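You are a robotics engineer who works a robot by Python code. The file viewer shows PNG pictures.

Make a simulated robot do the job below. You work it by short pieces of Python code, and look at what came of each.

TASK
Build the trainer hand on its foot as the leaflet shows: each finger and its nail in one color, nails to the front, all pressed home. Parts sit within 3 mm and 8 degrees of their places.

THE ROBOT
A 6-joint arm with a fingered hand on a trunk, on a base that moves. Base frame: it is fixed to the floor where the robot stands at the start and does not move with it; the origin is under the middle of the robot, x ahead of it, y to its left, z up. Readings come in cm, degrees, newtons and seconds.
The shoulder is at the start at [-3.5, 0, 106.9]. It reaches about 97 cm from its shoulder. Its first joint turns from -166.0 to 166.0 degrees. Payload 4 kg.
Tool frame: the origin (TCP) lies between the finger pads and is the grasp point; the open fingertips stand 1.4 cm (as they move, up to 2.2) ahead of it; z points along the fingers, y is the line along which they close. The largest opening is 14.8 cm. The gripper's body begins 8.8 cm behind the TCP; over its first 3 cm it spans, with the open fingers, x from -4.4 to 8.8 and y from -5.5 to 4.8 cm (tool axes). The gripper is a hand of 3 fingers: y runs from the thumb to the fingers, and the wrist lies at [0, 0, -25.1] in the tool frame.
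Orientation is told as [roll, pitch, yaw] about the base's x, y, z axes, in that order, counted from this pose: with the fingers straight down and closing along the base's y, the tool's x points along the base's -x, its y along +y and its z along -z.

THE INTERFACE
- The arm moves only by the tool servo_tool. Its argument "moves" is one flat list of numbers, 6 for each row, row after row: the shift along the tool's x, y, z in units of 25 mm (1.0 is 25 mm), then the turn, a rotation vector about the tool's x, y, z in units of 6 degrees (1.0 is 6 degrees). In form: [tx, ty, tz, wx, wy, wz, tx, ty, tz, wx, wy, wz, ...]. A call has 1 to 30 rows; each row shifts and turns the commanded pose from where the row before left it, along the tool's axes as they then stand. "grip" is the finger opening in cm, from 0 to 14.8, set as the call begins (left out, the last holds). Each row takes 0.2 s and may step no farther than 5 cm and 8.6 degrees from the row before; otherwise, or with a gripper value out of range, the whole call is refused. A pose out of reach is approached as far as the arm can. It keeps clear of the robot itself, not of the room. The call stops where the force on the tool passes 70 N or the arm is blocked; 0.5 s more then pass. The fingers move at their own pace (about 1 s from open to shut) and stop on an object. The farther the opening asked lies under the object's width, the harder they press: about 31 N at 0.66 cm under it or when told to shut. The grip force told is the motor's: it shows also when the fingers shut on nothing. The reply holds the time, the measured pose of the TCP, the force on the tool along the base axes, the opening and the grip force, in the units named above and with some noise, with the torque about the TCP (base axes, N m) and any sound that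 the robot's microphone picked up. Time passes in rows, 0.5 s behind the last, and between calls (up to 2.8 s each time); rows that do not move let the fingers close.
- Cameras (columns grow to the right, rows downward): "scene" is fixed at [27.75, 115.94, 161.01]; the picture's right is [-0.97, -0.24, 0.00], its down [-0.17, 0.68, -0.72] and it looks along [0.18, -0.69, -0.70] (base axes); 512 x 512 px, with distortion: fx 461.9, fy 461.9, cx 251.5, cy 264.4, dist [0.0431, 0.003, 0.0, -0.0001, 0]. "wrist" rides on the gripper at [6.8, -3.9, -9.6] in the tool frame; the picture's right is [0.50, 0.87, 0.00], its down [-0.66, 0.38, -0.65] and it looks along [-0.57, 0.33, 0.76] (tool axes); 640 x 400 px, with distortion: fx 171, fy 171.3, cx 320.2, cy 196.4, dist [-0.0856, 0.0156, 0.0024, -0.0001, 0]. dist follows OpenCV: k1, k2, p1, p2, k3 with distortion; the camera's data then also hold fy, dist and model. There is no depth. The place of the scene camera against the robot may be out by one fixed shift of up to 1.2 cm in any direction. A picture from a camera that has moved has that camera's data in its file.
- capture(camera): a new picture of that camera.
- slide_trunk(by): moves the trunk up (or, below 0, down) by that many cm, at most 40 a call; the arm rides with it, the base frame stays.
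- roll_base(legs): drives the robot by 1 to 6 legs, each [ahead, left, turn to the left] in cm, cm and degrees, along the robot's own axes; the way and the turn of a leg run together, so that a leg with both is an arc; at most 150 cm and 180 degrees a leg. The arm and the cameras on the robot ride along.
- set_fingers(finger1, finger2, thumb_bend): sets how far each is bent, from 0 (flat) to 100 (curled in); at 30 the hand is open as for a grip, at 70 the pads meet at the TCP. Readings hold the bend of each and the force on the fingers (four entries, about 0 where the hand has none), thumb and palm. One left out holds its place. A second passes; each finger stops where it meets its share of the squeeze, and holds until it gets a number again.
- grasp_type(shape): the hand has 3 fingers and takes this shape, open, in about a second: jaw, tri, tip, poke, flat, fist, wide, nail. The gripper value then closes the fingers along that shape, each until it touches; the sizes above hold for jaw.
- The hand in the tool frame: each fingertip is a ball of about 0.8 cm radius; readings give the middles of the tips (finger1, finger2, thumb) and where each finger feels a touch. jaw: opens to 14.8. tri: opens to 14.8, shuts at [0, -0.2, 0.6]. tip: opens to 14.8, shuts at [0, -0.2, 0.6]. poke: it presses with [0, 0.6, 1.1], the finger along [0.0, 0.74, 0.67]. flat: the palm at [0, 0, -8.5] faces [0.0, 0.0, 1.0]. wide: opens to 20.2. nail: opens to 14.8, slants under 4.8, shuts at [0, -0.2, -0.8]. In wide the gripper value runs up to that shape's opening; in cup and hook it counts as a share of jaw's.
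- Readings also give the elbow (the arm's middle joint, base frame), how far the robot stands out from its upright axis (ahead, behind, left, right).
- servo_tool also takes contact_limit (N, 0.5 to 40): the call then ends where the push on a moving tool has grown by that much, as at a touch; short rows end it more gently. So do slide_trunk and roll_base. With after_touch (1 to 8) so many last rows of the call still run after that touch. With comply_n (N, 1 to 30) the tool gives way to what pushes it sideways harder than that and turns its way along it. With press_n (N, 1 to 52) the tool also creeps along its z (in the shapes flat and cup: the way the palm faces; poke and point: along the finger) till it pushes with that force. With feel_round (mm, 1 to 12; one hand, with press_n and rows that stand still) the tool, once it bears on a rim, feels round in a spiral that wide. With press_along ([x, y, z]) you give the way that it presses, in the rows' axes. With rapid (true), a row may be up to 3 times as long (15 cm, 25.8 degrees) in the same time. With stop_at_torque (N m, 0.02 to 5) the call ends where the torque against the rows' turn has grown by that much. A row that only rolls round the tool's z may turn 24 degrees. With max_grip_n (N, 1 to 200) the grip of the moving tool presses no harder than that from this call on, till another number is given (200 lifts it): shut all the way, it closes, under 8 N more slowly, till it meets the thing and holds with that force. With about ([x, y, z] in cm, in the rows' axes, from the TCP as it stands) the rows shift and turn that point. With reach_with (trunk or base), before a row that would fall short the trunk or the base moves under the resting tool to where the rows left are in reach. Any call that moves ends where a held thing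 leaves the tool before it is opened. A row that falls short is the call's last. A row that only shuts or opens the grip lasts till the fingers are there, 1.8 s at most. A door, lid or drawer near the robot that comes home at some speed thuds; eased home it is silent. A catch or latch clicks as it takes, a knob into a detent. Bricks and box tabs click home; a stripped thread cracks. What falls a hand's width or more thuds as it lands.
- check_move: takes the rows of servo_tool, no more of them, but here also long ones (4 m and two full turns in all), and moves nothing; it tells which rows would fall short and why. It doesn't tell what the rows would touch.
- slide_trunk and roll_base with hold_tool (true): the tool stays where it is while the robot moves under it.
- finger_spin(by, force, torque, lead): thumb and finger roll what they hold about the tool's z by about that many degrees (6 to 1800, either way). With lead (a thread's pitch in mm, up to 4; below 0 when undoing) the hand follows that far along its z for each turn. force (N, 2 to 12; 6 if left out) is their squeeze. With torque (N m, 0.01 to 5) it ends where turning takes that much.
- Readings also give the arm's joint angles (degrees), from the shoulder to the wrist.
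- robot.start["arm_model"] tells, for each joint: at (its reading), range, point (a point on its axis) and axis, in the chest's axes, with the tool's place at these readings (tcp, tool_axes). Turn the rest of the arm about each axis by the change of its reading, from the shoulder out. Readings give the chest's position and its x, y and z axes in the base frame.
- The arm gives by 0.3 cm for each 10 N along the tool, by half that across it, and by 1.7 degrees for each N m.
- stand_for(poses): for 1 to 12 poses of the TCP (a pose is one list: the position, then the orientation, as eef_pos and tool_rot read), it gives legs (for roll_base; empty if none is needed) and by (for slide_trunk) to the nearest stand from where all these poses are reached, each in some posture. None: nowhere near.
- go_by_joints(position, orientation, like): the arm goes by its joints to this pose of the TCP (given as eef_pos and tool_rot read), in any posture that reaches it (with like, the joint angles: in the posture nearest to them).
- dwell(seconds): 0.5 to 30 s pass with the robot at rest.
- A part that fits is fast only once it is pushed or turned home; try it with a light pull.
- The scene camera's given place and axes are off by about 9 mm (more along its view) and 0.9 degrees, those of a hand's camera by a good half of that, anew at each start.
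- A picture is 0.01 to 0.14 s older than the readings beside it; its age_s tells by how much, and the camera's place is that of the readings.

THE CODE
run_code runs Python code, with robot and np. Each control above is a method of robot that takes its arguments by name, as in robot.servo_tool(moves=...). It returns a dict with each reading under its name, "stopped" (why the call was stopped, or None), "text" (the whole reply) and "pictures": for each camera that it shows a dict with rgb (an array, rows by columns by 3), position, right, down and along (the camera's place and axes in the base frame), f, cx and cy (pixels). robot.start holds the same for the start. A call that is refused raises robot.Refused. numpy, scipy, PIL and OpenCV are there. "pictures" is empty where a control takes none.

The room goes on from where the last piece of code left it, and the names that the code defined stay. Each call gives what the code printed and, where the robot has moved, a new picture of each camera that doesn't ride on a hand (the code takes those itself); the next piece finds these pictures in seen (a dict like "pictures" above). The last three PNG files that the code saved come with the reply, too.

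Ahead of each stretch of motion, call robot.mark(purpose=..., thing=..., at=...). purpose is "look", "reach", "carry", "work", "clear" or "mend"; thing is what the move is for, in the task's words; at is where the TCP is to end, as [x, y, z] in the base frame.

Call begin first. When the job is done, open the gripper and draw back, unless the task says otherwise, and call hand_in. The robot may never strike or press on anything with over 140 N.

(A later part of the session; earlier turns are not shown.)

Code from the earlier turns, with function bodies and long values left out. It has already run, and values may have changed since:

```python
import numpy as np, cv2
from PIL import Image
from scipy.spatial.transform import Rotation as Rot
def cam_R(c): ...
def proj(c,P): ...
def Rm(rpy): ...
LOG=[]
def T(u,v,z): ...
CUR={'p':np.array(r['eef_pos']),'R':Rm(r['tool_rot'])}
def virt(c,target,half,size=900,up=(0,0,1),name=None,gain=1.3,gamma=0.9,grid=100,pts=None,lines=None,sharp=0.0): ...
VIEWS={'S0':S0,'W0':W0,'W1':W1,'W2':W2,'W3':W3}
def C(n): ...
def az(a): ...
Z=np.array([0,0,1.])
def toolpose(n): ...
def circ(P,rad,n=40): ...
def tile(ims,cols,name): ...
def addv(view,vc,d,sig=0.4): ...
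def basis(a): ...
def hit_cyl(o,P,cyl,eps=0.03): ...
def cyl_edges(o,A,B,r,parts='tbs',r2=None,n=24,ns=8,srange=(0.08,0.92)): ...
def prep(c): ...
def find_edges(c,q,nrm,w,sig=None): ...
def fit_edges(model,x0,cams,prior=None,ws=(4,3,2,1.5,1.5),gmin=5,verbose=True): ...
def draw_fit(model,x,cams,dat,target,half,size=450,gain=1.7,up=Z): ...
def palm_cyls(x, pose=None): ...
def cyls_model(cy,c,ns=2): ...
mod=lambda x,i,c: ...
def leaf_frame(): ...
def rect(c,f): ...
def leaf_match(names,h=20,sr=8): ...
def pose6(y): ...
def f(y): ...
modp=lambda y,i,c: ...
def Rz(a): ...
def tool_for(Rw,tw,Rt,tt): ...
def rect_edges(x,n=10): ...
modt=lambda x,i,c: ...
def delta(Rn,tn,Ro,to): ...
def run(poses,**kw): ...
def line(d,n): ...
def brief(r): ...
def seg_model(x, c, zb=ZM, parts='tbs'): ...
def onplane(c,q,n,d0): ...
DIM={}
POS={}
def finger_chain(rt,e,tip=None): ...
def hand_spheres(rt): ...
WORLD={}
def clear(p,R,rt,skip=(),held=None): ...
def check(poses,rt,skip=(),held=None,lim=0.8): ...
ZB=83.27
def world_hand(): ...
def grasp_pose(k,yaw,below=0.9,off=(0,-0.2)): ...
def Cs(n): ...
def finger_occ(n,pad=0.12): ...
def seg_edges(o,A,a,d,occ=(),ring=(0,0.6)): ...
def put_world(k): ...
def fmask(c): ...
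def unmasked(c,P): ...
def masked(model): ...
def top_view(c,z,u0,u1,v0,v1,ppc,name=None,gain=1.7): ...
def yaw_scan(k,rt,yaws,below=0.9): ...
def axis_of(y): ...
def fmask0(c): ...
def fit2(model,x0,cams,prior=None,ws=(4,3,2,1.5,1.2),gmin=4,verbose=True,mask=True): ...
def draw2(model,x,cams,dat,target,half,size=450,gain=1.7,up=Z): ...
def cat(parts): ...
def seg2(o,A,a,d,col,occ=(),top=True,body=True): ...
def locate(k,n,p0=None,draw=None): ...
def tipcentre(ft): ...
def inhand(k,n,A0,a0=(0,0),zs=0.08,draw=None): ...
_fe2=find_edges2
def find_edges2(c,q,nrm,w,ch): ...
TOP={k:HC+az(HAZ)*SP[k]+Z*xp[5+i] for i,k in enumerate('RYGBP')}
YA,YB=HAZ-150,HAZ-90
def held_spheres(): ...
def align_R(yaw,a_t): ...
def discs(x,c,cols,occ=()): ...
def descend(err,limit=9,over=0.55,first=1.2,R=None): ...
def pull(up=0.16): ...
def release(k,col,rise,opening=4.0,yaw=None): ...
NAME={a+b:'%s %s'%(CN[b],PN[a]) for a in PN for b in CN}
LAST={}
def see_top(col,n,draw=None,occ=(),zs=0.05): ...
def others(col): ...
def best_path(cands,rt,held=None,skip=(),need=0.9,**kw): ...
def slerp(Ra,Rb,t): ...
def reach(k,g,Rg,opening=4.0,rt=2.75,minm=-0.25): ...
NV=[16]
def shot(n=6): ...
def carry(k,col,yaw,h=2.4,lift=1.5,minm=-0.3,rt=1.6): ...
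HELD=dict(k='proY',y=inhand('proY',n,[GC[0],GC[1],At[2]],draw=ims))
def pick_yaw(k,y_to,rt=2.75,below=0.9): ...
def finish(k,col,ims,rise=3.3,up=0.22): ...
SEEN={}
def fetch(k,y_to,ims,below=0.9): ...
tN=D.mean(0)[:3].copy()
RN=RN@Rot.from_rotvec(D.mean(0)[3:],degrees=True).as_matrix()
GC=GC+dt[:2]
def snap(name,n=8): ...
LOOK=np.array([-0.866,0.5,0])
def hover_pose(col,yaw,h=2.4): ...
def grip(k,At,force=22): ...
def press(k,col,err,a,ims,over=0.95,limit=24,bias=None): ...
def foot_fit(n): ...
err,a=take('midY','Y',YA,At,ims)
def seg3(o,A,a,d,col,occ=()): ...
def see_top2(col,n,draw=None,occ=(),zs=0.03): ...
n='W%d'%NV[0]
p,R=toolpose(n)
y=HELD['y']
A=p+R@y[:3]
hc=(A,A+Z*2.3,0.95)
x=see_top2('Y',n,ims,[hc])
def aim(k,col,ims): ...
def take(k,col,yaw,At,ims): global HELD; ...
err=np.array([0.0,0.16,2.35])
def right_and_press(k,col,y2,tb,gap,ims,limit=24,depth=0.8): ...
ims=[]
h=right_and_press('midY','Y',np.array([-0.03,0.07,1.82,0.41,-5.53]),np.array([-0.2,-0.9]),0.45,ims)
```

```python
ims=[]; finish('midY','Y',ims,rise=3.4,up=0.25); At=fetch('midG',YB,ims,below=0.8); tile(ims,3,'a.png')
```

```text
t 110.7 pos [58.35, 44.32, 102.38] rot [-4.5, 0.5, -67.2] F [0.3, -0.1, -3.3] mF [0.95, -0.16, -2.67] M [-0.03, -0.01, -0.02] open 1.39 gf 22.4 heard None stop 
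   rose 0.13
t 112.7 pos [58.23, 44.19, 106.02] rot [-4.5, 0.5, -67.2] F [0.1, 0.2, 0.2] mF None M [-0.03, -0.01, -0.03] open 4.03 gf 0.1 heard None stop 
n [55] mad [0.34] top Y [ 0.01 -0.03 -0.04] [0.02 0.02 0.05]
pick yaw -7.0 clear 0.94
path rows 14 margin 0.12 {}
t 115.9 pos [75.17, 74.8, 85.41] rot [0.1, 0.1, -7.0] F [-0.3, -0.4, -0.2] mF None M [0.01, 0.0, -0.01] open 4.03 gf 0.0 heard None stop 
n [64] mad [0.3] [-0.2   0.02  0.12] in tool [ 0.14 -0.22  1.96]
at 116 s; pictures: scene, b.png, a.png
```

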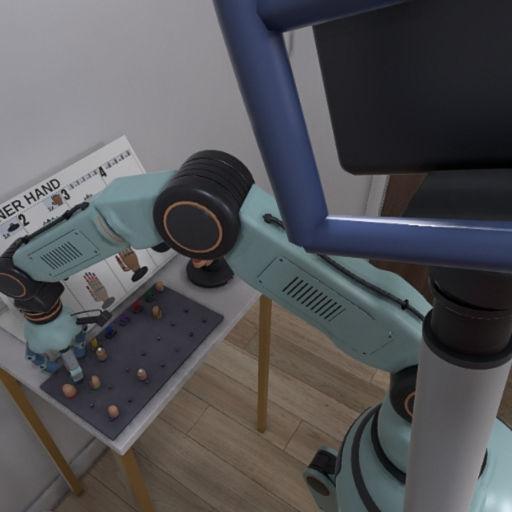

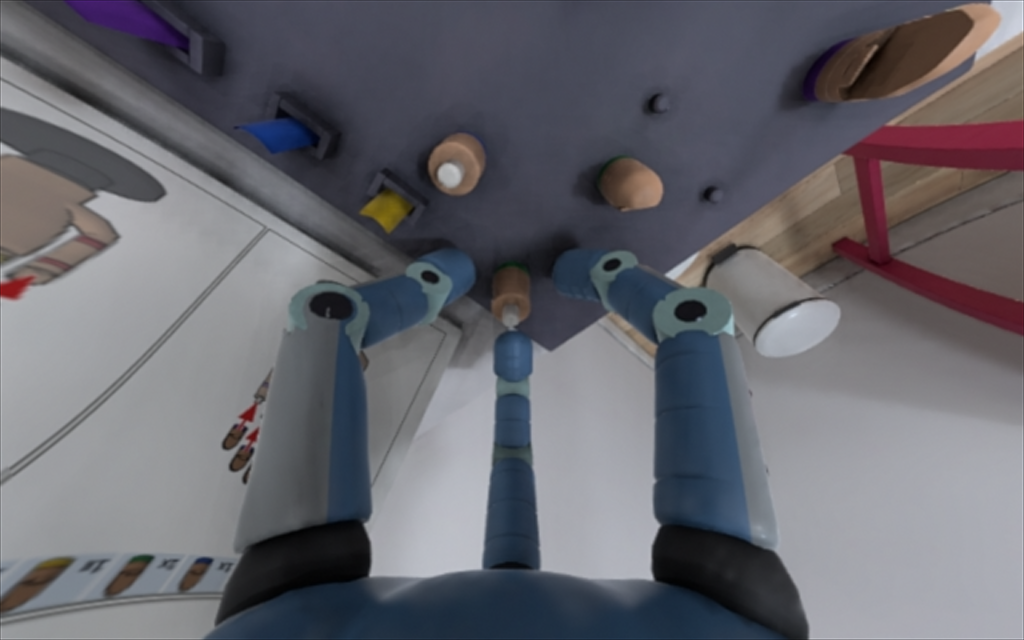

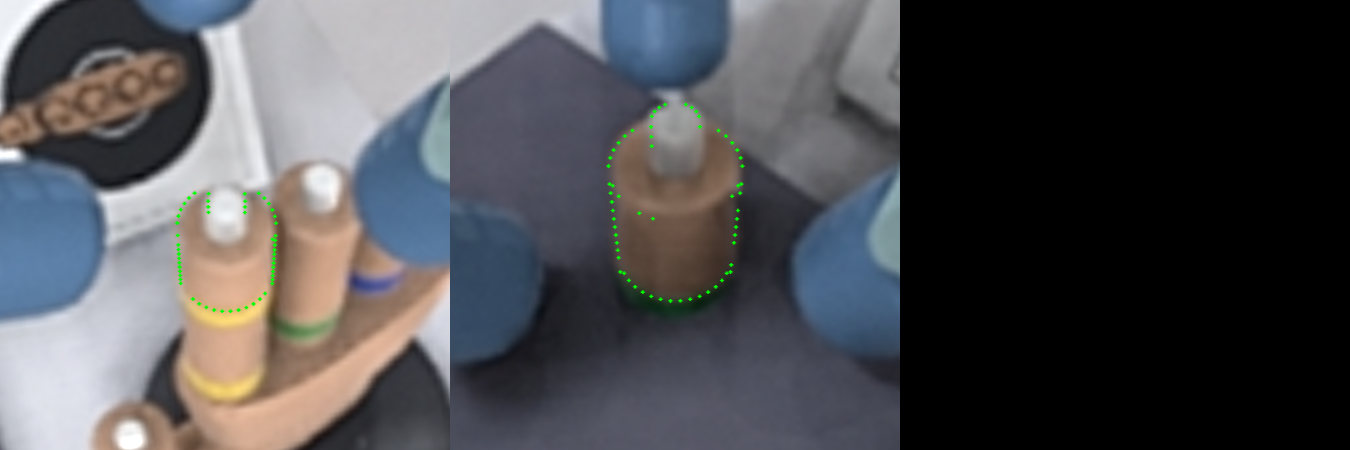

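```python
DIM['midG'][2:4]=[0.87,0.85]; DIM['midB'][2:4]=[0.83,0.81]; DIM['midB'][0]=0.62; DIM['midP'][0]=0.65
def closeup(col,n,A,rr,size=700):
    c=C(n); t=TOP[col]; L=[[t-Z*3,t+Z*6]]
    v=virt(c,t+Z*1.8,2.6,(size,size),gain=1.6,grid=0,sharp=1.0); o=v['img']
    for P,col_ in((t,(0,255,0)),(t+Z*0.85,(0,255,0)),(A+Z*0.6,(255,0,0))):
        q=proj(v,P); cv2.drawMarker(o,(int(round(q[0])),int(round(q[1]))),col_,cv2.MARKER_CROSS,9,1)
    for x in range(50,size,50): cv2.putText(o,str(x),(x-12,12),0,0.4,(255,255,0),1); cv2.putText(o,str(x),(0,x+4),0,0.4,(255,255,0),1)
    return o
def inhand(k,n,A0,a0=(0,0),zs=0.08,draw=None,lat=8):
    c=C(n); p,R=toolpose(n)
    m=lambda y,i,c:seg2(c['position'],p+R@y[:3],R@axis_of(y[3:]),DIM[k],k[-1])
    y0=np.r_[A0,a0]
    y,sd,dat=fit2(m,y0,[c],prior=lambda y:np.r_[(y-y0)/np.array([0.4,0.4,zs,8,8]),(0.5*y[3]+0.866*y[4])/lat])
    if draw is not None: draw+=draw2(m,y,[c],dat,p+R@(y[:3]+axis_of(y[3:])*DIM[k][1]*0.1),3.0,450)
    print('in hand',np.round(y,2),'+-',np.round(sd,2),' at tips',np.round(y[:3]+axis_of(y[3:])*(y[2]-0.55),2),'tips',np.round(tipcentre(VIEWS[n]['rd']['fingertips'])[0],2)); return y
def aim(k,col,ims):
    n=shot(8); c=C(n); y=inhand(k,n,HELD['y'][:3],HELD['y'][3:],draw=ims,lat=0.6); HELD['y']=y; p,R=toolpose(n); a=R@axis_of(y[3:]); A=p+R@y[:3]
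    hc=(A,A+a*DIM[k][1],DIM[k][2]+0.08)
    x=0.5*(see_top(col,n,ims,occ=[hc])+see_top2(col,n,ims,occ=[hc]))
    Image.fromarray(closeup(col,n,A,DIM[k][2])).save('b.png')
    err=A-(TOP[col]+x[:3]); print('err',np.round(err,2),'A-TOP',np.round(A-TOP[col],2),'tilt',np.round(np.degrees(a[:2]),1),'z bias',round(HELD.get('zg',0)-y[2],2)); return err,a
ims=[]; err,a=take('midG','G',YB,At,ims); tile(ims,3,'a.png')
```

```text
t 117.5 pos [75.06, 74.5, 85.39] rot [0.1, 0.0, -7.0] F [0.7, -0.2, 0.5] mF [0.17, 0.02, 0.24] M [-0.01, 0.02, 0.01] open 1.33 gf 22.4 heard None stop 
   [[1.2, 0.58, 0.48], [-1.16, 0.73, 0.58], [0.04, -1.34, 0.54]] [19.5, 19.8, 0.1, 0.1, 19.5, 0.0]
n [41] mad [0.26] in hand [ 0.13  0.01  1.96 -0.77 -0.48] +- [0.03 0.03 0.06 0.71 0.68]  at tips [ 0.11 -0.    0.55] tips [-0.02  0.01  0.53]
path rows 15 margin 0.14 {}
t 121.1 pos [57.89, 42.06, 105.87] rot [-0.1, -0.1, -6.9] F [0.2, 0.0, 0.3] mF None M [0.03, 0.03, 0.0] open 1.34 gf 21.9 heard None stop 
   [[1.2, 0.58, 0.48], [-1.16, 0.73, 0.58], [0.04, -1.34, 0.54]] [18.9, 20.7, 0.1, 0.0, 19.7, 0.1]
n [40] mad [0.2] in hand [ 0.06  0.01  2.05 -1.47  1.24] +- [0.03 0.03 0.05 0.6  0.49]  at tips [0.03 0.04 0.55] tips [-0.02  0.01  0.53]
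n [48] mad [0.23] top G [-0.03  0.07 -0.02] [0.02 0.01 0.05]
n [43] mad [0.27] top2 G [-0.    0.09 -0.01] [0.02 0.01 0.03]
err [-0.07 -0.02  2.32] A-TOP [-0.08  0.06  2.3 ] tilt [1.5 1.2] z bias 0.11
at 121 s; pictures: scene, b.png, a.png
```

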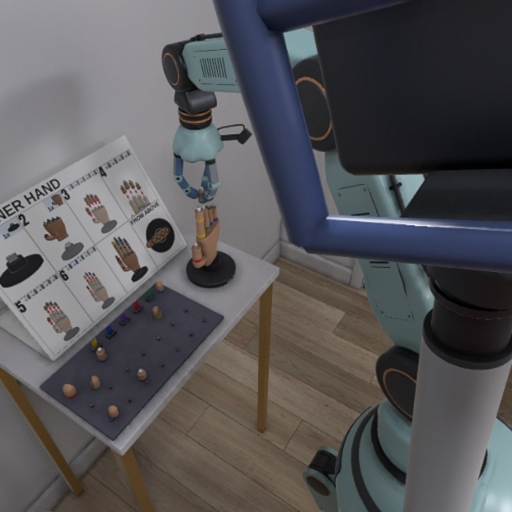

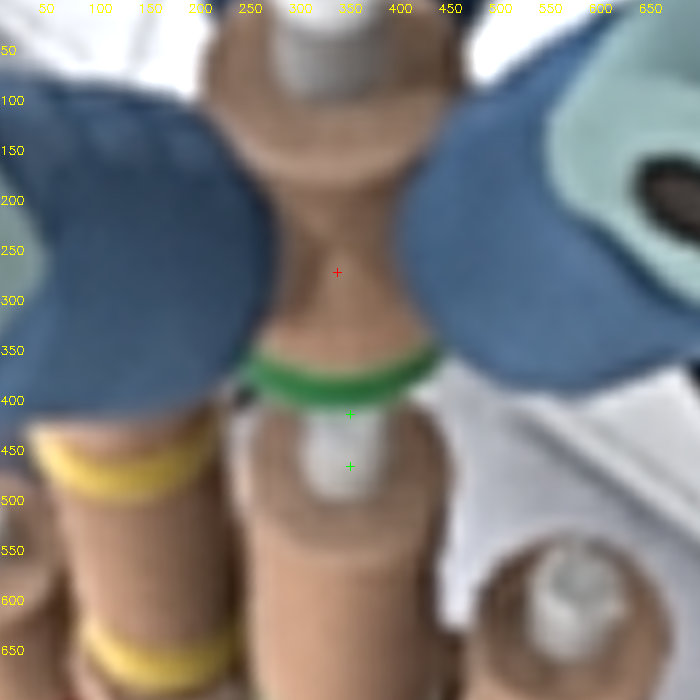

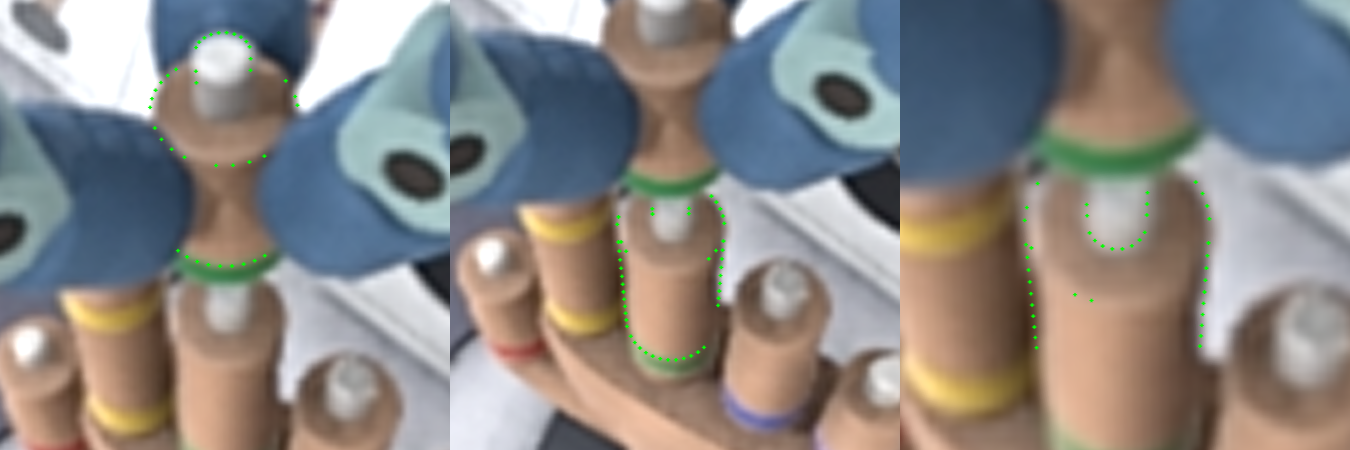

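```python
_fe3=find_edges2
def find_edges2(c,q,nrm,w,ch):
    d,g=_fe3(c,q,nrm,w,ch); j=ch==7
    if j.any():
        if '_s' not in c:
            G=prep(c); s_=(G[...,0]-G[...,2]); c['_s']={'_g':np.stack([s_]*3,-1)}
        d[j],g[j]=_fe2(c['_s'],q[j],nrm[j],w,np.full(j.sum(),0))
    return d,g
_seg2,_seg3=seg2,seg3
def seg3(o,A,a,d,col,occ=()):
    P,Tn,vis,Pin,ch=_seg3(o,A,a,d,col,occ); ch=ch.copy(); ch[:40]=7; return P,Tn,vis,Pin,ch
def seg2(o,A,a,d,col,occ=(),top=True,body=True):
    P,Tn,vis,Pin,ch=_seg2(o,A,a,d,col,occ); ch=ch.copy(); ch[ch==-1]=7; return P,Tn,vis,Pin,ch
n='W%d'%NV[0]; p,R=toolpose(n); y=inhand('midG',n,HELD['y'][:3],HELD['y'][3:],lat=0.6); A=p+R@y[:3]; hc=(A,A+Z*2.6,0.95); see_top('G',n,None,[hc]); see_top2('G',n,None,[hc])
ims=[]; h=press('midG','G',np.array([-0.02,0.05,2.32]),a,ims,over=0.85,bias=0.0)
if h=='snap':
    finish('midG','G',ims,rise=3.2,up=0.25); At=fetch('midB',YB,ims,below=0.8)
tile(ims,3,'a.png')
```

```text
n [42] mad [0.21] in hand [ 0.04  0.02  2.11 -1.91  1.53] +- [0.03 0.03 0.05 0.6  0.49]  at tips [-0.01  0.07  0.55] tips [-0.02  0.01  0.53]
n [32] mad [0.24] top G [-0.04  0.12 -0.01] [0.02 0.01 0.05]
n [30] mad [0.28] top2 G [-0.04  0.12 -0.  ] [0.02 0.01 0.03]
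clearance {'fingY': 0.19, 'fingG': 0.32}
t 123.2 pos [57.88, 42.05, 103.47] rot [-0.3, -0.5, -7.1] F [-1.0, -0.7, 17.0] mF None M [0.0, 0.02, 0.02] open 1.39 gf 22.1 heard snap stop 
   above seat by -0.08 cmd -0.85 [22.9, 24.2, 0.0, 0.0, 24.0, 0.1] [[1.2, 0.58, 0.48], [-1.18, 0.66, 0.45], [0.0, -1.24, 0.55]]
n [43] mad [0.22] in hand [-0.04 -0.01  2.14 -2.54  3.18] +- [0.04 0.05 0.07 0.68 0.82]  at tips [-0.11  0.08  0.55] tips [-0.01  0.07  0.49]
bottom-seat [-0.01  0.05 -0.16]
t 124.1 pos [57.99, 42.04, 103.53] rot [-0.1, -0.1, -7.0] F [0.2, 0.6, -4.2] mF [-0.37, -0.28, -2.67] M [0.03, -0.05, 0.0] open 1.4 gf 22.3 heard None stop 
   rose 0.06
t 126.0 pos [57.96, 42.11, 106.92] rot [-0.2, -0.2, -7.0] F [-0.5, -1.0, 0.5] mF None M [0.0, 0.01, -0.01] open 4.01 gf 0.1 heard None stop 
n [49] mad [0.21] top G [ 0.01  0.09 -0.03] [0.02 0.01 0.04]
pick yaw -7.0 clear 1.3
path rows 14 margin 0.12 {}
t 129.2 pos [70.74, 70.87, 85.54] rot [-0.2, -0.1, -7.0] F [-0.6, 0.1, 0.1] mF None M [-0.01, 0.0, 0.02] open 4.01 gf 0.0 heard None stop 
n [66] mad [0.31] [-0.09 -0.07  0.16] in tool [ 0.06 -0.11  2.04]
at 129 s; pictures: scene, b.png, a.png
```

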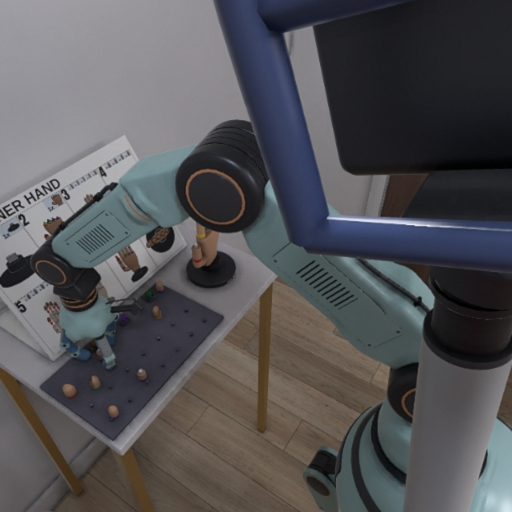

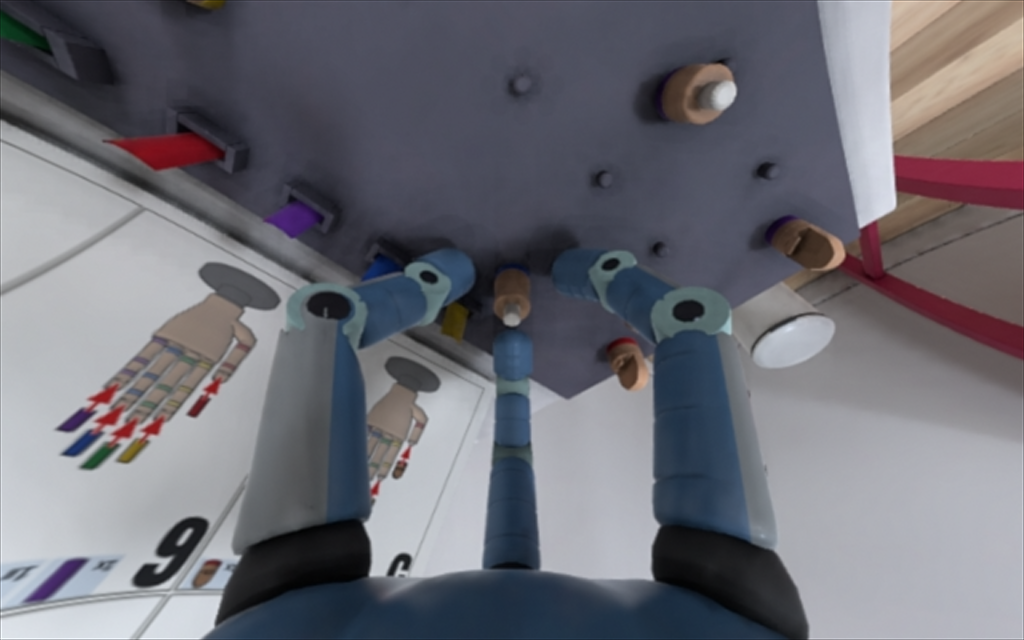

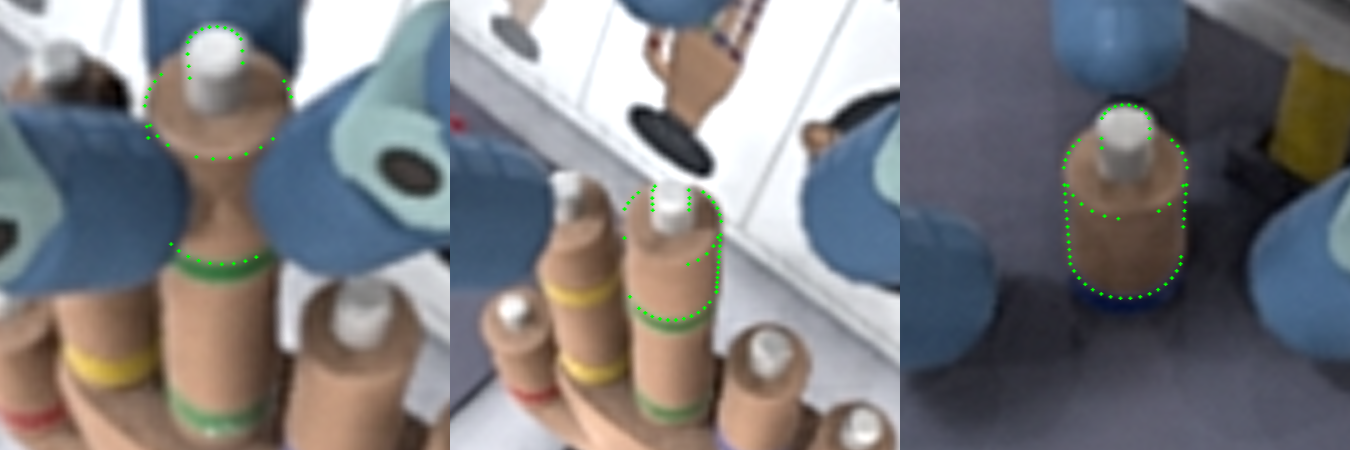

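```python
def aim(k,col,ims):
    n=shot(8); c=C(n); y0=HELD['y'].copy(); y0[:3]+=np.array([-0.56,0.33,1.0])*(HELD['zg']-0.04-y0[2])
    y=inhand(k,n,y0[:3],y0[3:],draw=ims,lat=0.6,zs=0.02); HELD['y']=y; p,R=toolpose(n); a=R@axis_of(y[3:]); A=p+R@y[:3]
    hc=(A,A+a*DIM[k][1],DIM[k][2]+0.08)
    x=0.5*(see_top(col,n,ims,occ=[hc])+see_top2(col,n,ims,occ=[hc]))
    Image.fromarray(closeup(col,n,A,DIM[k][2])).save('b.png')
    err=A-(TOP[col]+x[:3]); lk=R@LOOK; rt=np.cross(lk,Z)
    print('err',np.round(err,2),'(along,right)',np.round([err@lk,err@rt],2),'A-TOP (along,right)',np.round([(A-TOP[col])@lk,(A-TOP[col])@rt],2),'tilt',np.round(np.degrees(a[:2]),1)); return err,a
ims=[]; err,a=take('midB','B',YB,At,ims); tile(ims,3,'a.png')
```

```text
t 131.1 pos [70.75, 70.85, 85.55] rot [-0.1, -0.1, -7.0] F [-0.2, -0.5, 0.7] mF [0.19, -0.01, 0.39] M [0.01, 0.01, 0.02] open 1.33 gf 15.6 heard None stop 
   [[1.05, 0.6, 0.46], [-1.09, 0.65, 0.49], [-0.04, -1.41, 0.46]] [15.3, 15.1, 0.0, 0.1, 15.3, 0.1]
n [38] mad [0.2] in hand [ 0.14 -0.13  1.96  0.28 -1.66] +- [0.03 0.03 0.06 0.77 0.61]  at tips [ 0.15 -0.17  0.55] tips [-0.04 -0.11  0.47]
path rows 15 margin 0.12 {'fingG': 0.08, 'mat': 0.86}
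t 134.6 pos [57.8, 40.17, 104.91] rot [-2.8, 1.6, -7.0] F [0.9, 0.2, -0.1] mF None M [-0.01, -0.03, 0.0] open 1.39 gf 15.0 heard None stop 
   [[1.05, 0.6, 0.46], [-1.0, 0.6, 0.47], [-0.04, -1.41, 0.46]] [14.2, 13.5, 0.0, 0.0, 14.5, 0.1]
n [38] mad [0.29] in hand [ 0.06 -0.15  2.17 -0.95  0.84] +- [0.02 0.03 0.02 0.52 0.51]  at tips [ 0.03 -0.13  0.55] tips [ 0.03 -0.14  0.46]
n [36] mad [0.33] top B [-0.09  0.14 -0.  ] [0.03 0.01 0.05]
n [27] mad [0.31] top2 B [ 0.02  0.17 -0.  ] [0.02 0.01 0.03]
err [ 0.01 -0.08  2.17] (along,right) [-0.12  0.08] A-TOP (along,right) [-0.1  -0.08] tilt [2.9 3.3]
at 135 s; pictures: scene, b.png, a.png
```

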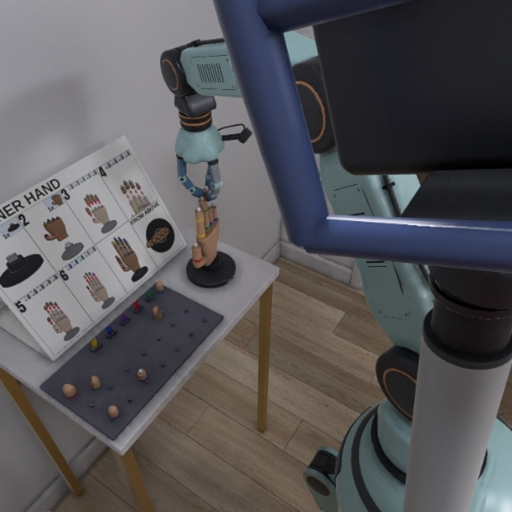

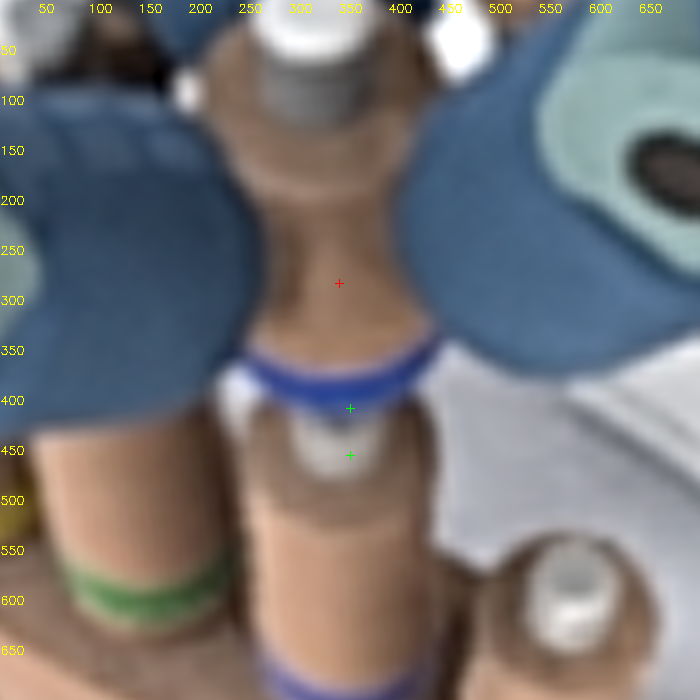

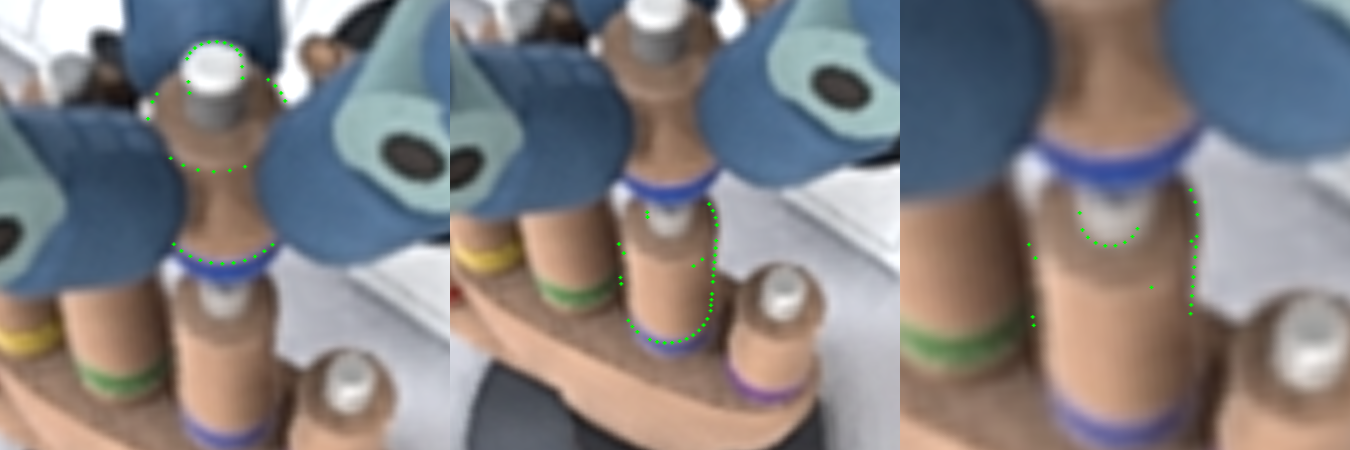

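```python
def hover_pose(col,yaw,h=2.4):
    y=HELD['y'].copy(); y[:3]+=np.array([-0.56,0.33,1.0])*(HELD['zg']-0.04-y[2]); R=Rm([0,0,yaw]); return TOP[col]+np.array([0,0.08,h])-R@y[:3],R
def press(k,col,along,right,h,ims,over=0.85,limit=24,R=None):
    lk=CUR['R']@LOOK; lk[2]=0; lk/=np.linalg.norm(lk); err=lk*along+np.cross(lk,Z)*right+Z*h
    if R is not None: err=err+(R-CUR['R'])@HELD['y'][:3]
    check([(CUR['p']-err,CUR['R'] if R is None else R)],tipcentre(LOG[-1]['fingertips'])[1])
    robot.mark(purpose='work',thing=NAME[k],at=list(CUR['p']-err))
    r=descend(err,limit=limit,over=over,R=R)
    n=shot(4); y2=inhand(k,n,HELD['y'][:3],HELD['y'][3:],zs=0.1,draw=ims); HELD['y2']=y2; p,R=toolpose(n); print('bottom-seat',np.round(p+R@y2[:3]-TOP[col],2))
    return r.get('heard')
ims=[]; h=press('midB','B',-0.13,0.02,2.17,ims,R=Rm([0,0,YB]))
if h=='snap':
    finish('midB','B',ims,rise=4.6,up=0.25); At=fetch('midP',YB,ims,below=0.7)
tile(ims,3,'a.png')
```

```text
clearance {'fingG': -0.07, 'fingB': 0.29}
t 136.7 pos [57.76, 39.88, 102.63] rot [-0.4, -0.4, -7.0] F [-0.5, -0.5, 15.2] mF None M [-0.02, 0.02, -0.03] open 1.49 gf 21.7 heard snap stop 
   above seat by -0.12 cmd -0.85 [22.0, 21.4, 0.0, 0.0, 24.8, 0.0] [[1.05, 0.6, 0.46], [-1.0, 0.6, 0.47], [-0.04, -1.41, 0.46]]
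n [40] mad [0.21] in hand [-0.01 -0.17  2.19 -1.98  3.29] +- [0.03 0.03 0.06 0.66 0.71]  at tips [-0.06 -0.08  0.55] tips [ 0.03 -0.14  0.46]
bottom-seat [ 0.07 -0.05 -0.13]
t 137.5 pos [57.71, 40.06, 102.64] rot [-0.1, -0.2, -7.0] F [0.1, -0.4, -1.3] mF [-0.64, -0.55, -0.96] M [0.0, 0.01, -0.01] open 1.46 gf 14.8 heard None stop 
   rose 0.01
Traceback (most recent call last):
  File "code69", line 14, in <module>
    finish('midB','B',ims,rise=4.6,up=0.25); At=fetch('midP',YB,ims,below=0.7)
    ~~~~~~^^^^^^^^^^^^^^^^^^^^^^^^^^^^^^^^^
  File "code47", line 12, in finish
    if r['mean force'][2]>-1.0: raise RuntimeError('pull did not hold')
                                ^^^^^^^^^^^^^^^^^^^^^^^^^^^^^^^^^^^^^^^
RuntimeError: pull did not hold
at 138 s; pictures: scene
```

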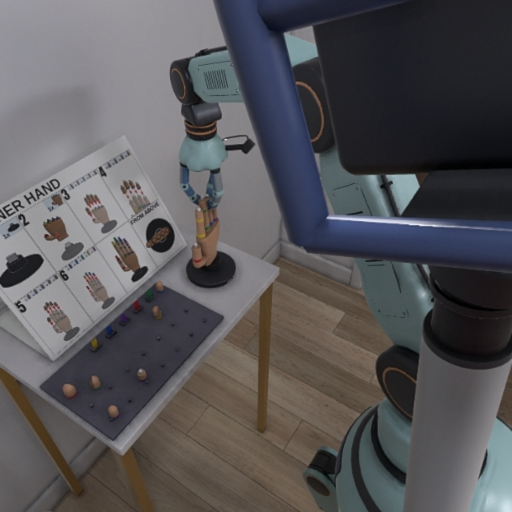

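```python
def finish(k,col,ims,rise=3.3,up=0.3):
    z=LOG[-1]['eef_pos'][2]; robot.mark(purpose='work',thing=NAME[k],at=[*CUR['p'][:2],z+up])
    r=pull(up)
    if r['mean force'][2]>-0.7 or r['eef_pos'][2]-z>0.3: raise RuntimeError('pull did not hold')
    r=release(k,col,rise); n=shot(); x=see_top(col,n,ims); x2=see_top2(col,n); SEEN.setdefault(k,[]).append((n,x,x2))
ims=[]; finish('midB','B',ims,rise=4.5,up=0.37); At=fetch('midP',YB,ims,below=0.7); tile(ims,3,'a.png')
```

```text
t 138.4 pos [57.76, 40.04, 102.69] rot [-0.1, -0.2, -7.0] F [-0.9, -0.1, -5.5] mF [-0.62, -0.49, -4.85] M [0.02, -0.02, 0.01] open 1.42 gf 22.2 heard None stop 
   rose 0.05
t 140.9 pos [57.82, 40.07, 107.46] rot [-0.1, -0.3, -7.0] F [-0.6, -1.0, -1.0] mF None M [0.01, -0.03, -0.03] open 4.23 gf 0.1 heard None stop 
n [60] mad [0.26] top B [ 0.14  0.03 -0.04] [0.02 0.01 0.04]
n [55] mad [0.52] top2 B [ 0.22  0.06 -0.01] [0.02 0.01 0.03]
pick yaw -7.0 clear 3.13
path rows 14 margin 0.12 {'mat': 0.45}
t 144.1 pos [61.4, 73.14, 84.65] rot [-0.1, -0.2, -7.0] F [0.4, 0.3, 0.7] mF None M [0.01, -0.01, 0.0] open 4.23 gf 0.1 heard None stop 
n [69] mad [0.25] [-0.1  -0.03  0.09] in tool [ 0.11 -0.11  1.33]
at 144 s; pictures: scene, b.png, a.png
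```

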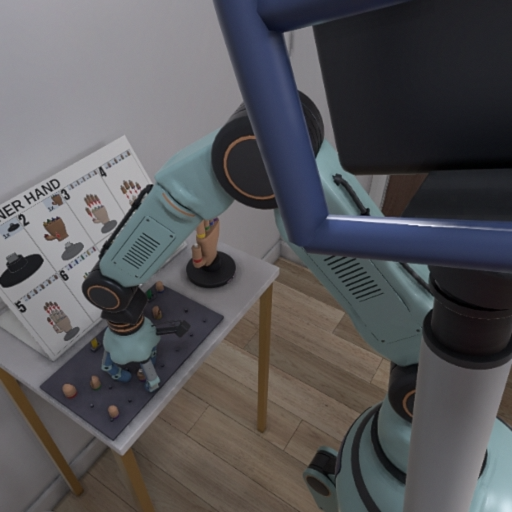

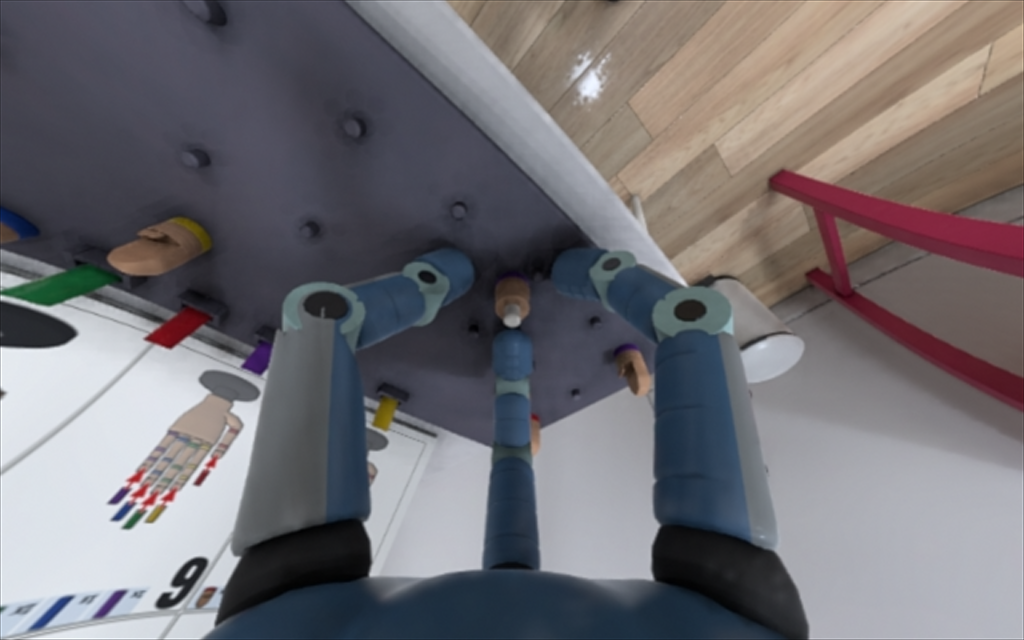

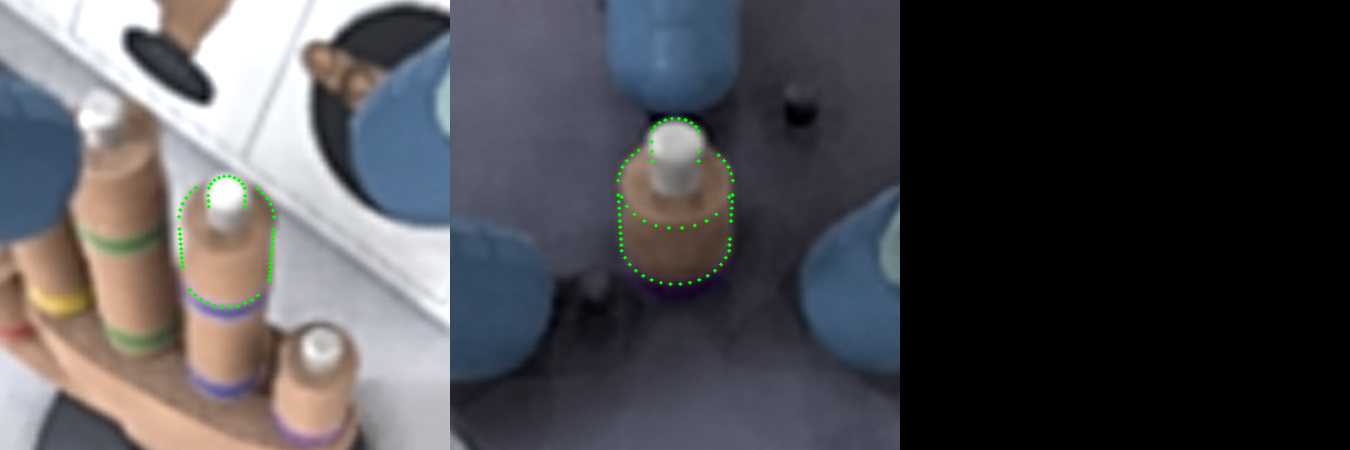

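```python
for nm in list(VIEWS)[-22:]:
    v=VIEWS[nm]
    if nm[0]=='W' and np.linalg.norm(v['rd']['contact_force'])<2:
        f=dict(v['raw']); R=cam_R(f)@RN.T; print(nm,np.round(np.array(v['rd']['eef_pos'])-v['cmd'][0],2),np.round(f['position']-R@tN-v['cmd'][0],2),np.round(v['cmd'][0],1))
n='W%d'%NV[0]; ims=[]; PIN=T(35.3,7.0,ZB)
for nm in(n,'W10','W17'):
    ims.append(virt(C(nm),PIN+Z*0.25,1.2,400,gain=2.2,grid=0,sharp=0.8,lines=[circ(PIN,0.27),circ(PIN+Z*0.5,0.27)])['img'])
tile(ims,3,'a.png')
```

```text
W36 [ 0.19  0.04 -0.18] [ 0.02  0.09 -0.07] [67.7 80.6 86.1]
W37 [ 0.2   0.03 -0.11] [ 0.    0.02 -0.13] [ 57.4  37.6 100.8]
W39 [0.13 0.3  0.01] [0.01 0.19 0.13] [ 57.4  37.6 104. ]
W40 [ 0.06  0.02 -0.18] [ 0.09  0.13 -0.22] [58.  55.9 85.3]
W41 [-0.    0.12 -0.13] [ 0.09  0.12 -0.16] [58.  55.9 85.3]
W42 [ 0.02  0.12 -0.06] [-0.    0.12 -0.17] [ 58.2  44.3 104.9]
W45 [-0.05  0.02  0.12] [ 0.06  0.22 -0.06] [ 58.3  44.2 105.9]
W46 [ 0.04  0.23 -0.13] [-0.02  0.27 -0.24] [75.1 74.6 85.5]
W47 [ 0.06  0.14 -0.15] [ 0.16  0.3  -0.08] [75.  74.4 85.5]
W48 [-0.08  0.08  0.01] [-0.13  0.13 -0.03] [ 58.   42.  105.9]
W50 [-0.03  0.18  0.  ] [-0.04  0.12 -0.  ] [ 58.   41.9 106.9]
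W51 [0.04 0.16 0.08] [ 0.05  0.08 -0.05] [70.7 70.7 85.5]
W52 [0.05 0.14 0.09] [ 0.06  0.06 -0.04] [70.7 70.7 85.5]
W53 [ 0.    0.16 -0.01] [-0.06  0.2  -0.05] [ 57.8  40.  104.9]
W55 [-0.02  0.08 -0.05] [-0.11  0.12  0.03] [ 57.8  40.  107.5]
W56 [ 0.17  0.12 -0.32] [-0.05  0.09 -0.23] [61.2 73.  85. ]
at 144 s; pictures: a.png
```

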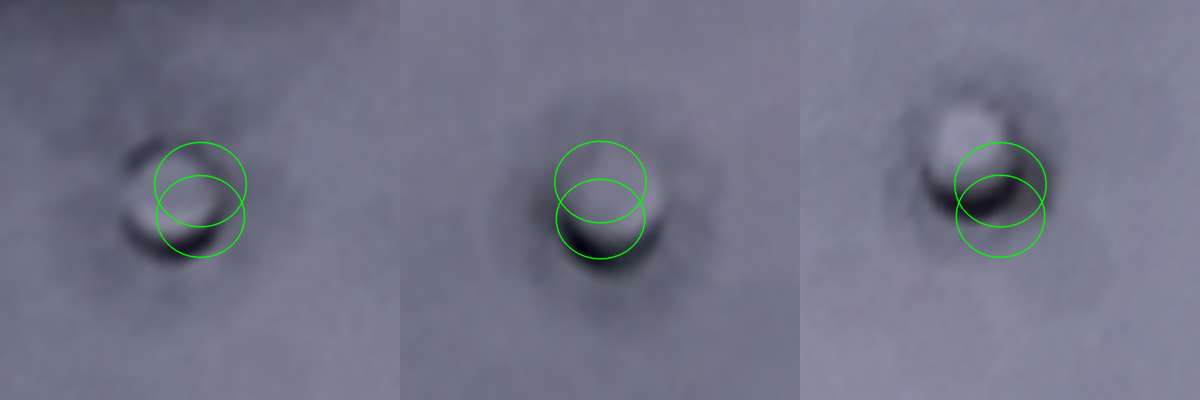

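```python
CUR['p']=CUR['p']+np.array([0.02,0.13,-0.07])
def hover_pose(col,yaw,h=2.4):
    y=HELD['y'].copy(); y[:3]+=np.array([-0.56,0.33,1.0])*(HELD['zg']-0.04-y[2]); R=Rm([0,0,yaw]); return TOP[col]+np.array([0.03,0.13,h])-R@y[:3],R
for i,u in enumerate((21.8,26.3,30.8,35.3,39.8,44.4,48.9)):
    for v in(7.0,12.0): WORLD['pin%d_%d'%(i,v)]=[(T(u,v,ZB),0.5,0.28)]
robot.mark(purpose='reach',thing=NAME['midP'],at=list(CUR['p']+Z*0.4))
r=run(line(CUR['R']@np.array([0.08,-0.1,-0.38]),1)); brief(r)
At2=np.array([-0.04,0.0,1.33+r['eef_pos'][2]-84.65])
ims=[]; err,a=take('midP','P',YB,At2,ims); tile(ims,3,'a.png')
```

```text
t 144.6 pos [61.3, 73.01, 85.13] rot [-0.1, -0.3, -7.0] F [-1.1, 0.1, 0.9] mF None M [0.01, 0.02, 0.01] open 4.23 gf 0.1 heard None stop 
t 146.7 pos [61.31, 73.01, 85.09] rot [-0.1, -0.3, -7.0] F [0.4, 0.7, 0.2] mF [0.03, -0.2, 0.13] M [0.04, -0.03, 0.0] open 1.2 gf 16.7 heard None stop 
   [[1.08, 0.8, 0.47], [-1.02, 0.43, 0.45], [0.04, -1.24, 0.52]] [14.0, 13.5, 0.0, 0.0, 14.6, 0.0]
n [25] mad [0.17] in hand [ 0.2  -0.05  1.76  0.42 -1.59] +- [0.04 0.04 0.07 1.05 0.94]  at tips [ 0.21 -0.09  0.55] tips [ 0.14 -0.01  0.48]
path rows 16 margin 0.09 {'fingB': 0.06, 'pin4_7': 0.52, 'mat': 0.89}
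t 150.4 pos [57.43, 37.67, 103.33] rot [-0.1, -0.2, -7.0] F [-0.4, -1.3, 0.7] mF None M [-0.03, -0.02, 0.03] open 1.21 gf 21.9 heard None stop 
   [[1.08, 0.8, 0.47], [-0.93, 0.48, 0.52], [0.04, -1.24, 0.52]] [20.3, 17.2, 0.0, 0.0, 21.4, 0.1]
n [28] mad [0.18] in hand [ 0.16 -0.02  1.86  1.78 -0.97] +- [0.03 0.02 0.02 0.71 0.56]  at tips [ 0.2  -0.04  0.55] tips [ 0.18 -0.03  0.5 ]
n [39] mad [0.2] top P [-0.06  0.17 -0.01] [0.02 0.01 0.05]
n [34] mad [0.22] top2 P [0.01 0.2  0.  ] [0.02 0.01 0.03]
err [-0.02 -0.1   2.36] (along,right) [-0.05  0.08] A-TOP (along,right) [-0.  -0.1] tilt [-2.  -0.6]
at 150 s; pictures: scene, b.png, a.png
```

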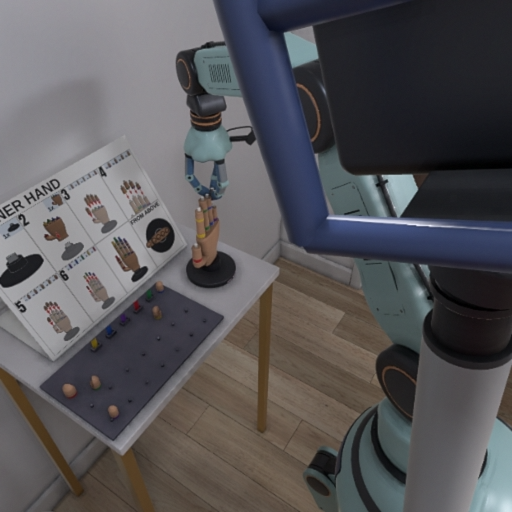

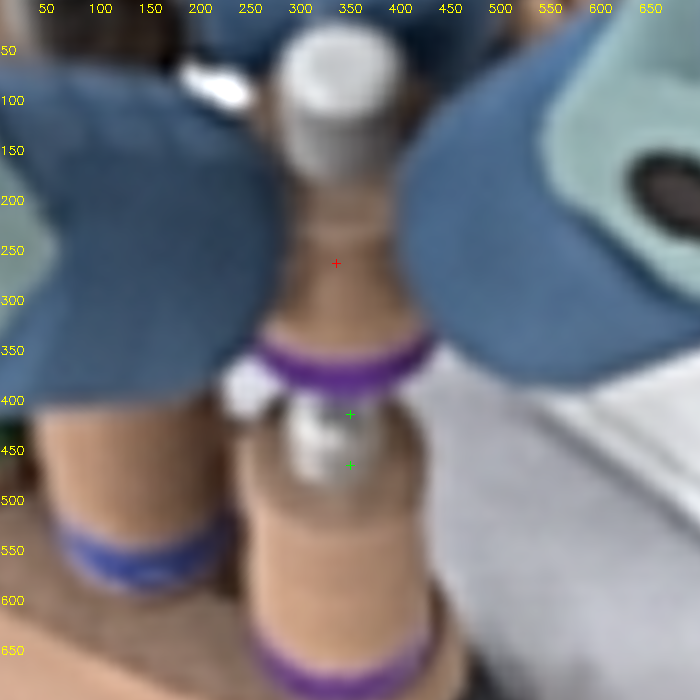

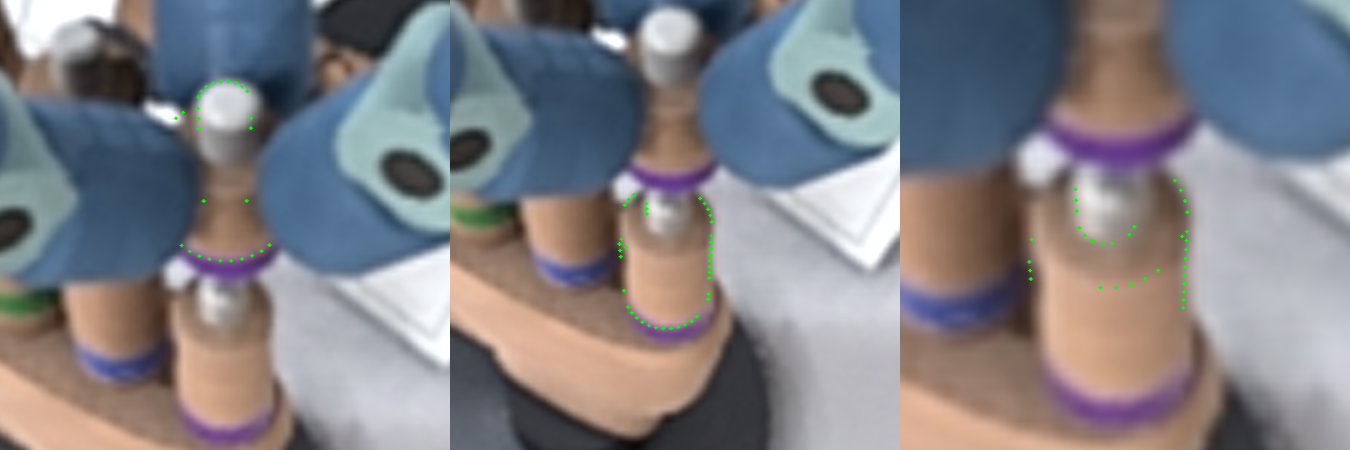

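```python
ims=[]; h=press('midP','P',-0.08,0.06,2.36,ims)
if h=='snap':
    finish('midP','P',ims,rise=6.0,up=0.3)
tile(ims,3,'a.png')
```

```text
clearance {'fingB': -0.1, 'fingP': 0.03}
t 152.8 pos [57.62, 37.86, 101.07] rot [-0.4, -0.3, -7.1] F [-0.2, -0.9, 15.1] mF None M [0.01, 0.05, -0.06] open 1.37 gf 21.9 heard snap stop 
   above seat by 0.1 cmd -0.85 [24.7, 18.9, 0.1, 0.0, 25.6, 0.0] [[1.08, 0.54, 0.41], [-0.9, 0.38, 0.43], [0.04, -1.24, 0.52]]
n [29] mad [0.19] in hand [ 0.15 -0.11  1.88 -1.1   1.67] +- [0.04 0.05 0.09 1.15 1.12]  at tips [ 0.12 -0.08  0.55] tips [ 0.14 -0.1   0.45]
bottom-seat [-0.02  0.17 -0.05]
t 153.7 pos [57.48, 37.8, 101.28] rot [-0.1, -0.1, -7.1] F [-0.1, 0.6, -7.4] mF [0.1, 0.02, -5.51] M [-0.01, -0.01, 0.01] open 1.37 gf 21.7 heard None stop 
   rose 0.21
t 156.4 pos [57.62, 37.8, 107.34] rot [-0.1, -0.2, -7.1] F [0.7, 0.7, -0.2] mF None M [0.03, 0.02, -0.03] open 4.01 gf 0.1 heard None stop 
n [57] mad [0.27] top P [-0.02  0.09 -0.03] [0.02 0.01 0.05]
n [40] mad [0.24] top2 P [-0.04  0.07 -0.  ] [0.02 0.01 0.03]
at 156 s; pictures: scene, a.png
```

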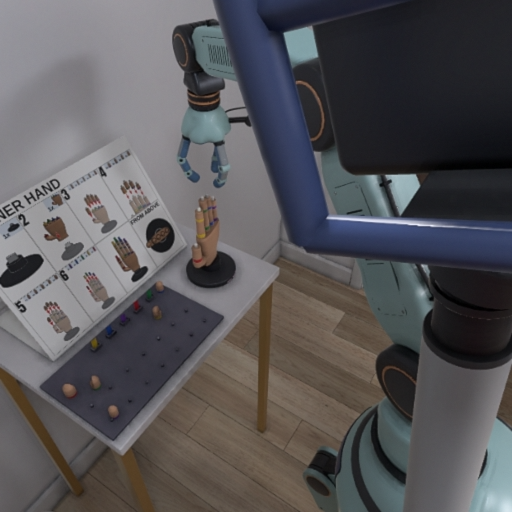

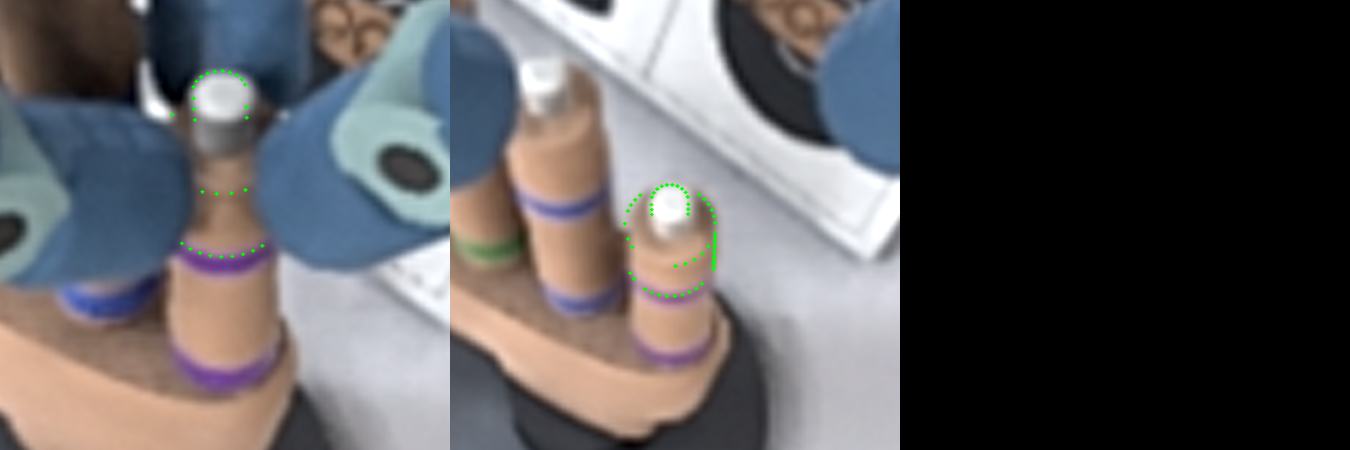

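```python
def good_views(P,hgt=1.3,rad=0.9,nmax=12,upto=None):
    out=[]
    for nm in VIEWS:
        if nm[0]!='W' or (upto and int(nm[1:])>upto): continue
        c=C(nm); Q=np.vstack([circ(P+Z*z,rad,9)[:-1] for z in(0,hgt,2*hgt)]); q=(Q-c['position'])@cam_R(c)
        if (q[:,2]<=0).any() or (np.hypot(q[:,0],q[:,1])/q[:,2]).max()>2.2: continue
        uvq=proj(c,Q); fr=unmasked(c,Q).mean()
        if fr<0.85: continue
        if ((uvq[:,1]>205)&((abs(uvq[:,0]-185)<45)|(abs(uvq[:,0]-462)<42))).any(): continue
        d=P+Z*hgt-c['position']; e=np.cross(d,Z); e/=np.linalg.norm(e); e2=np.cross(d,e); e2/=np.linalg.norm(e2); m=P+Z*hgt
        res=np.sqrt(np.linalg.norm(proj(c,m+0.1*e)-proj(c,m))*np.linalg.norm(proj(c,m+0.1*e2)-proj(c,m)))*10
        out.append((round(float(res),1),nm,round(float(np.degrees(np.arctan2(-d[1],-d[0])))),round(float(np.degrees(np.arctan2(-d[2],np.hypot(d[0],d[1])))))))
    out.sort(reverse=True); res=[]
    for o in out:
        if all(abs(o[2]-p[2])+abs(o[3]-p[3])>4 for p in res): res.append(o)
    return res[:nmax]
GV={}
def sheet(k,name,half=1.9,hgt=1.3,n=8,size=350,cols=4):
    GV[k]=good_views(POS[k],hgt); ims=[]
    for res,nm,a_,e_ in GV[k][:n]:
        o=virt(C(nm),POS[k]+Z*hgt,half,size,gain=1.9,sharp=1.0,grid=0)['img']; cv2.putText(o,'%s %s az%d el%d r%.0f'%(k,nm,a_,e_,res),(4,14),0,0.45,(255,255,0),1); ims.append(o)
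    while len(ims)<n: ims.append(np.zeros((size,size,3),np.uint8))
    if name: tile(ims,cols,name)
    return ims
tile(sheet('tipP',None)+sheet('tipR',None),4,'a.png'); tile(sheet('tipY',None)+sheet('tipG',None),4,'b.png'); sheet('tipB','c.png')
```

```text
at 156 s; pictures: a.png, b.png, c.png
```

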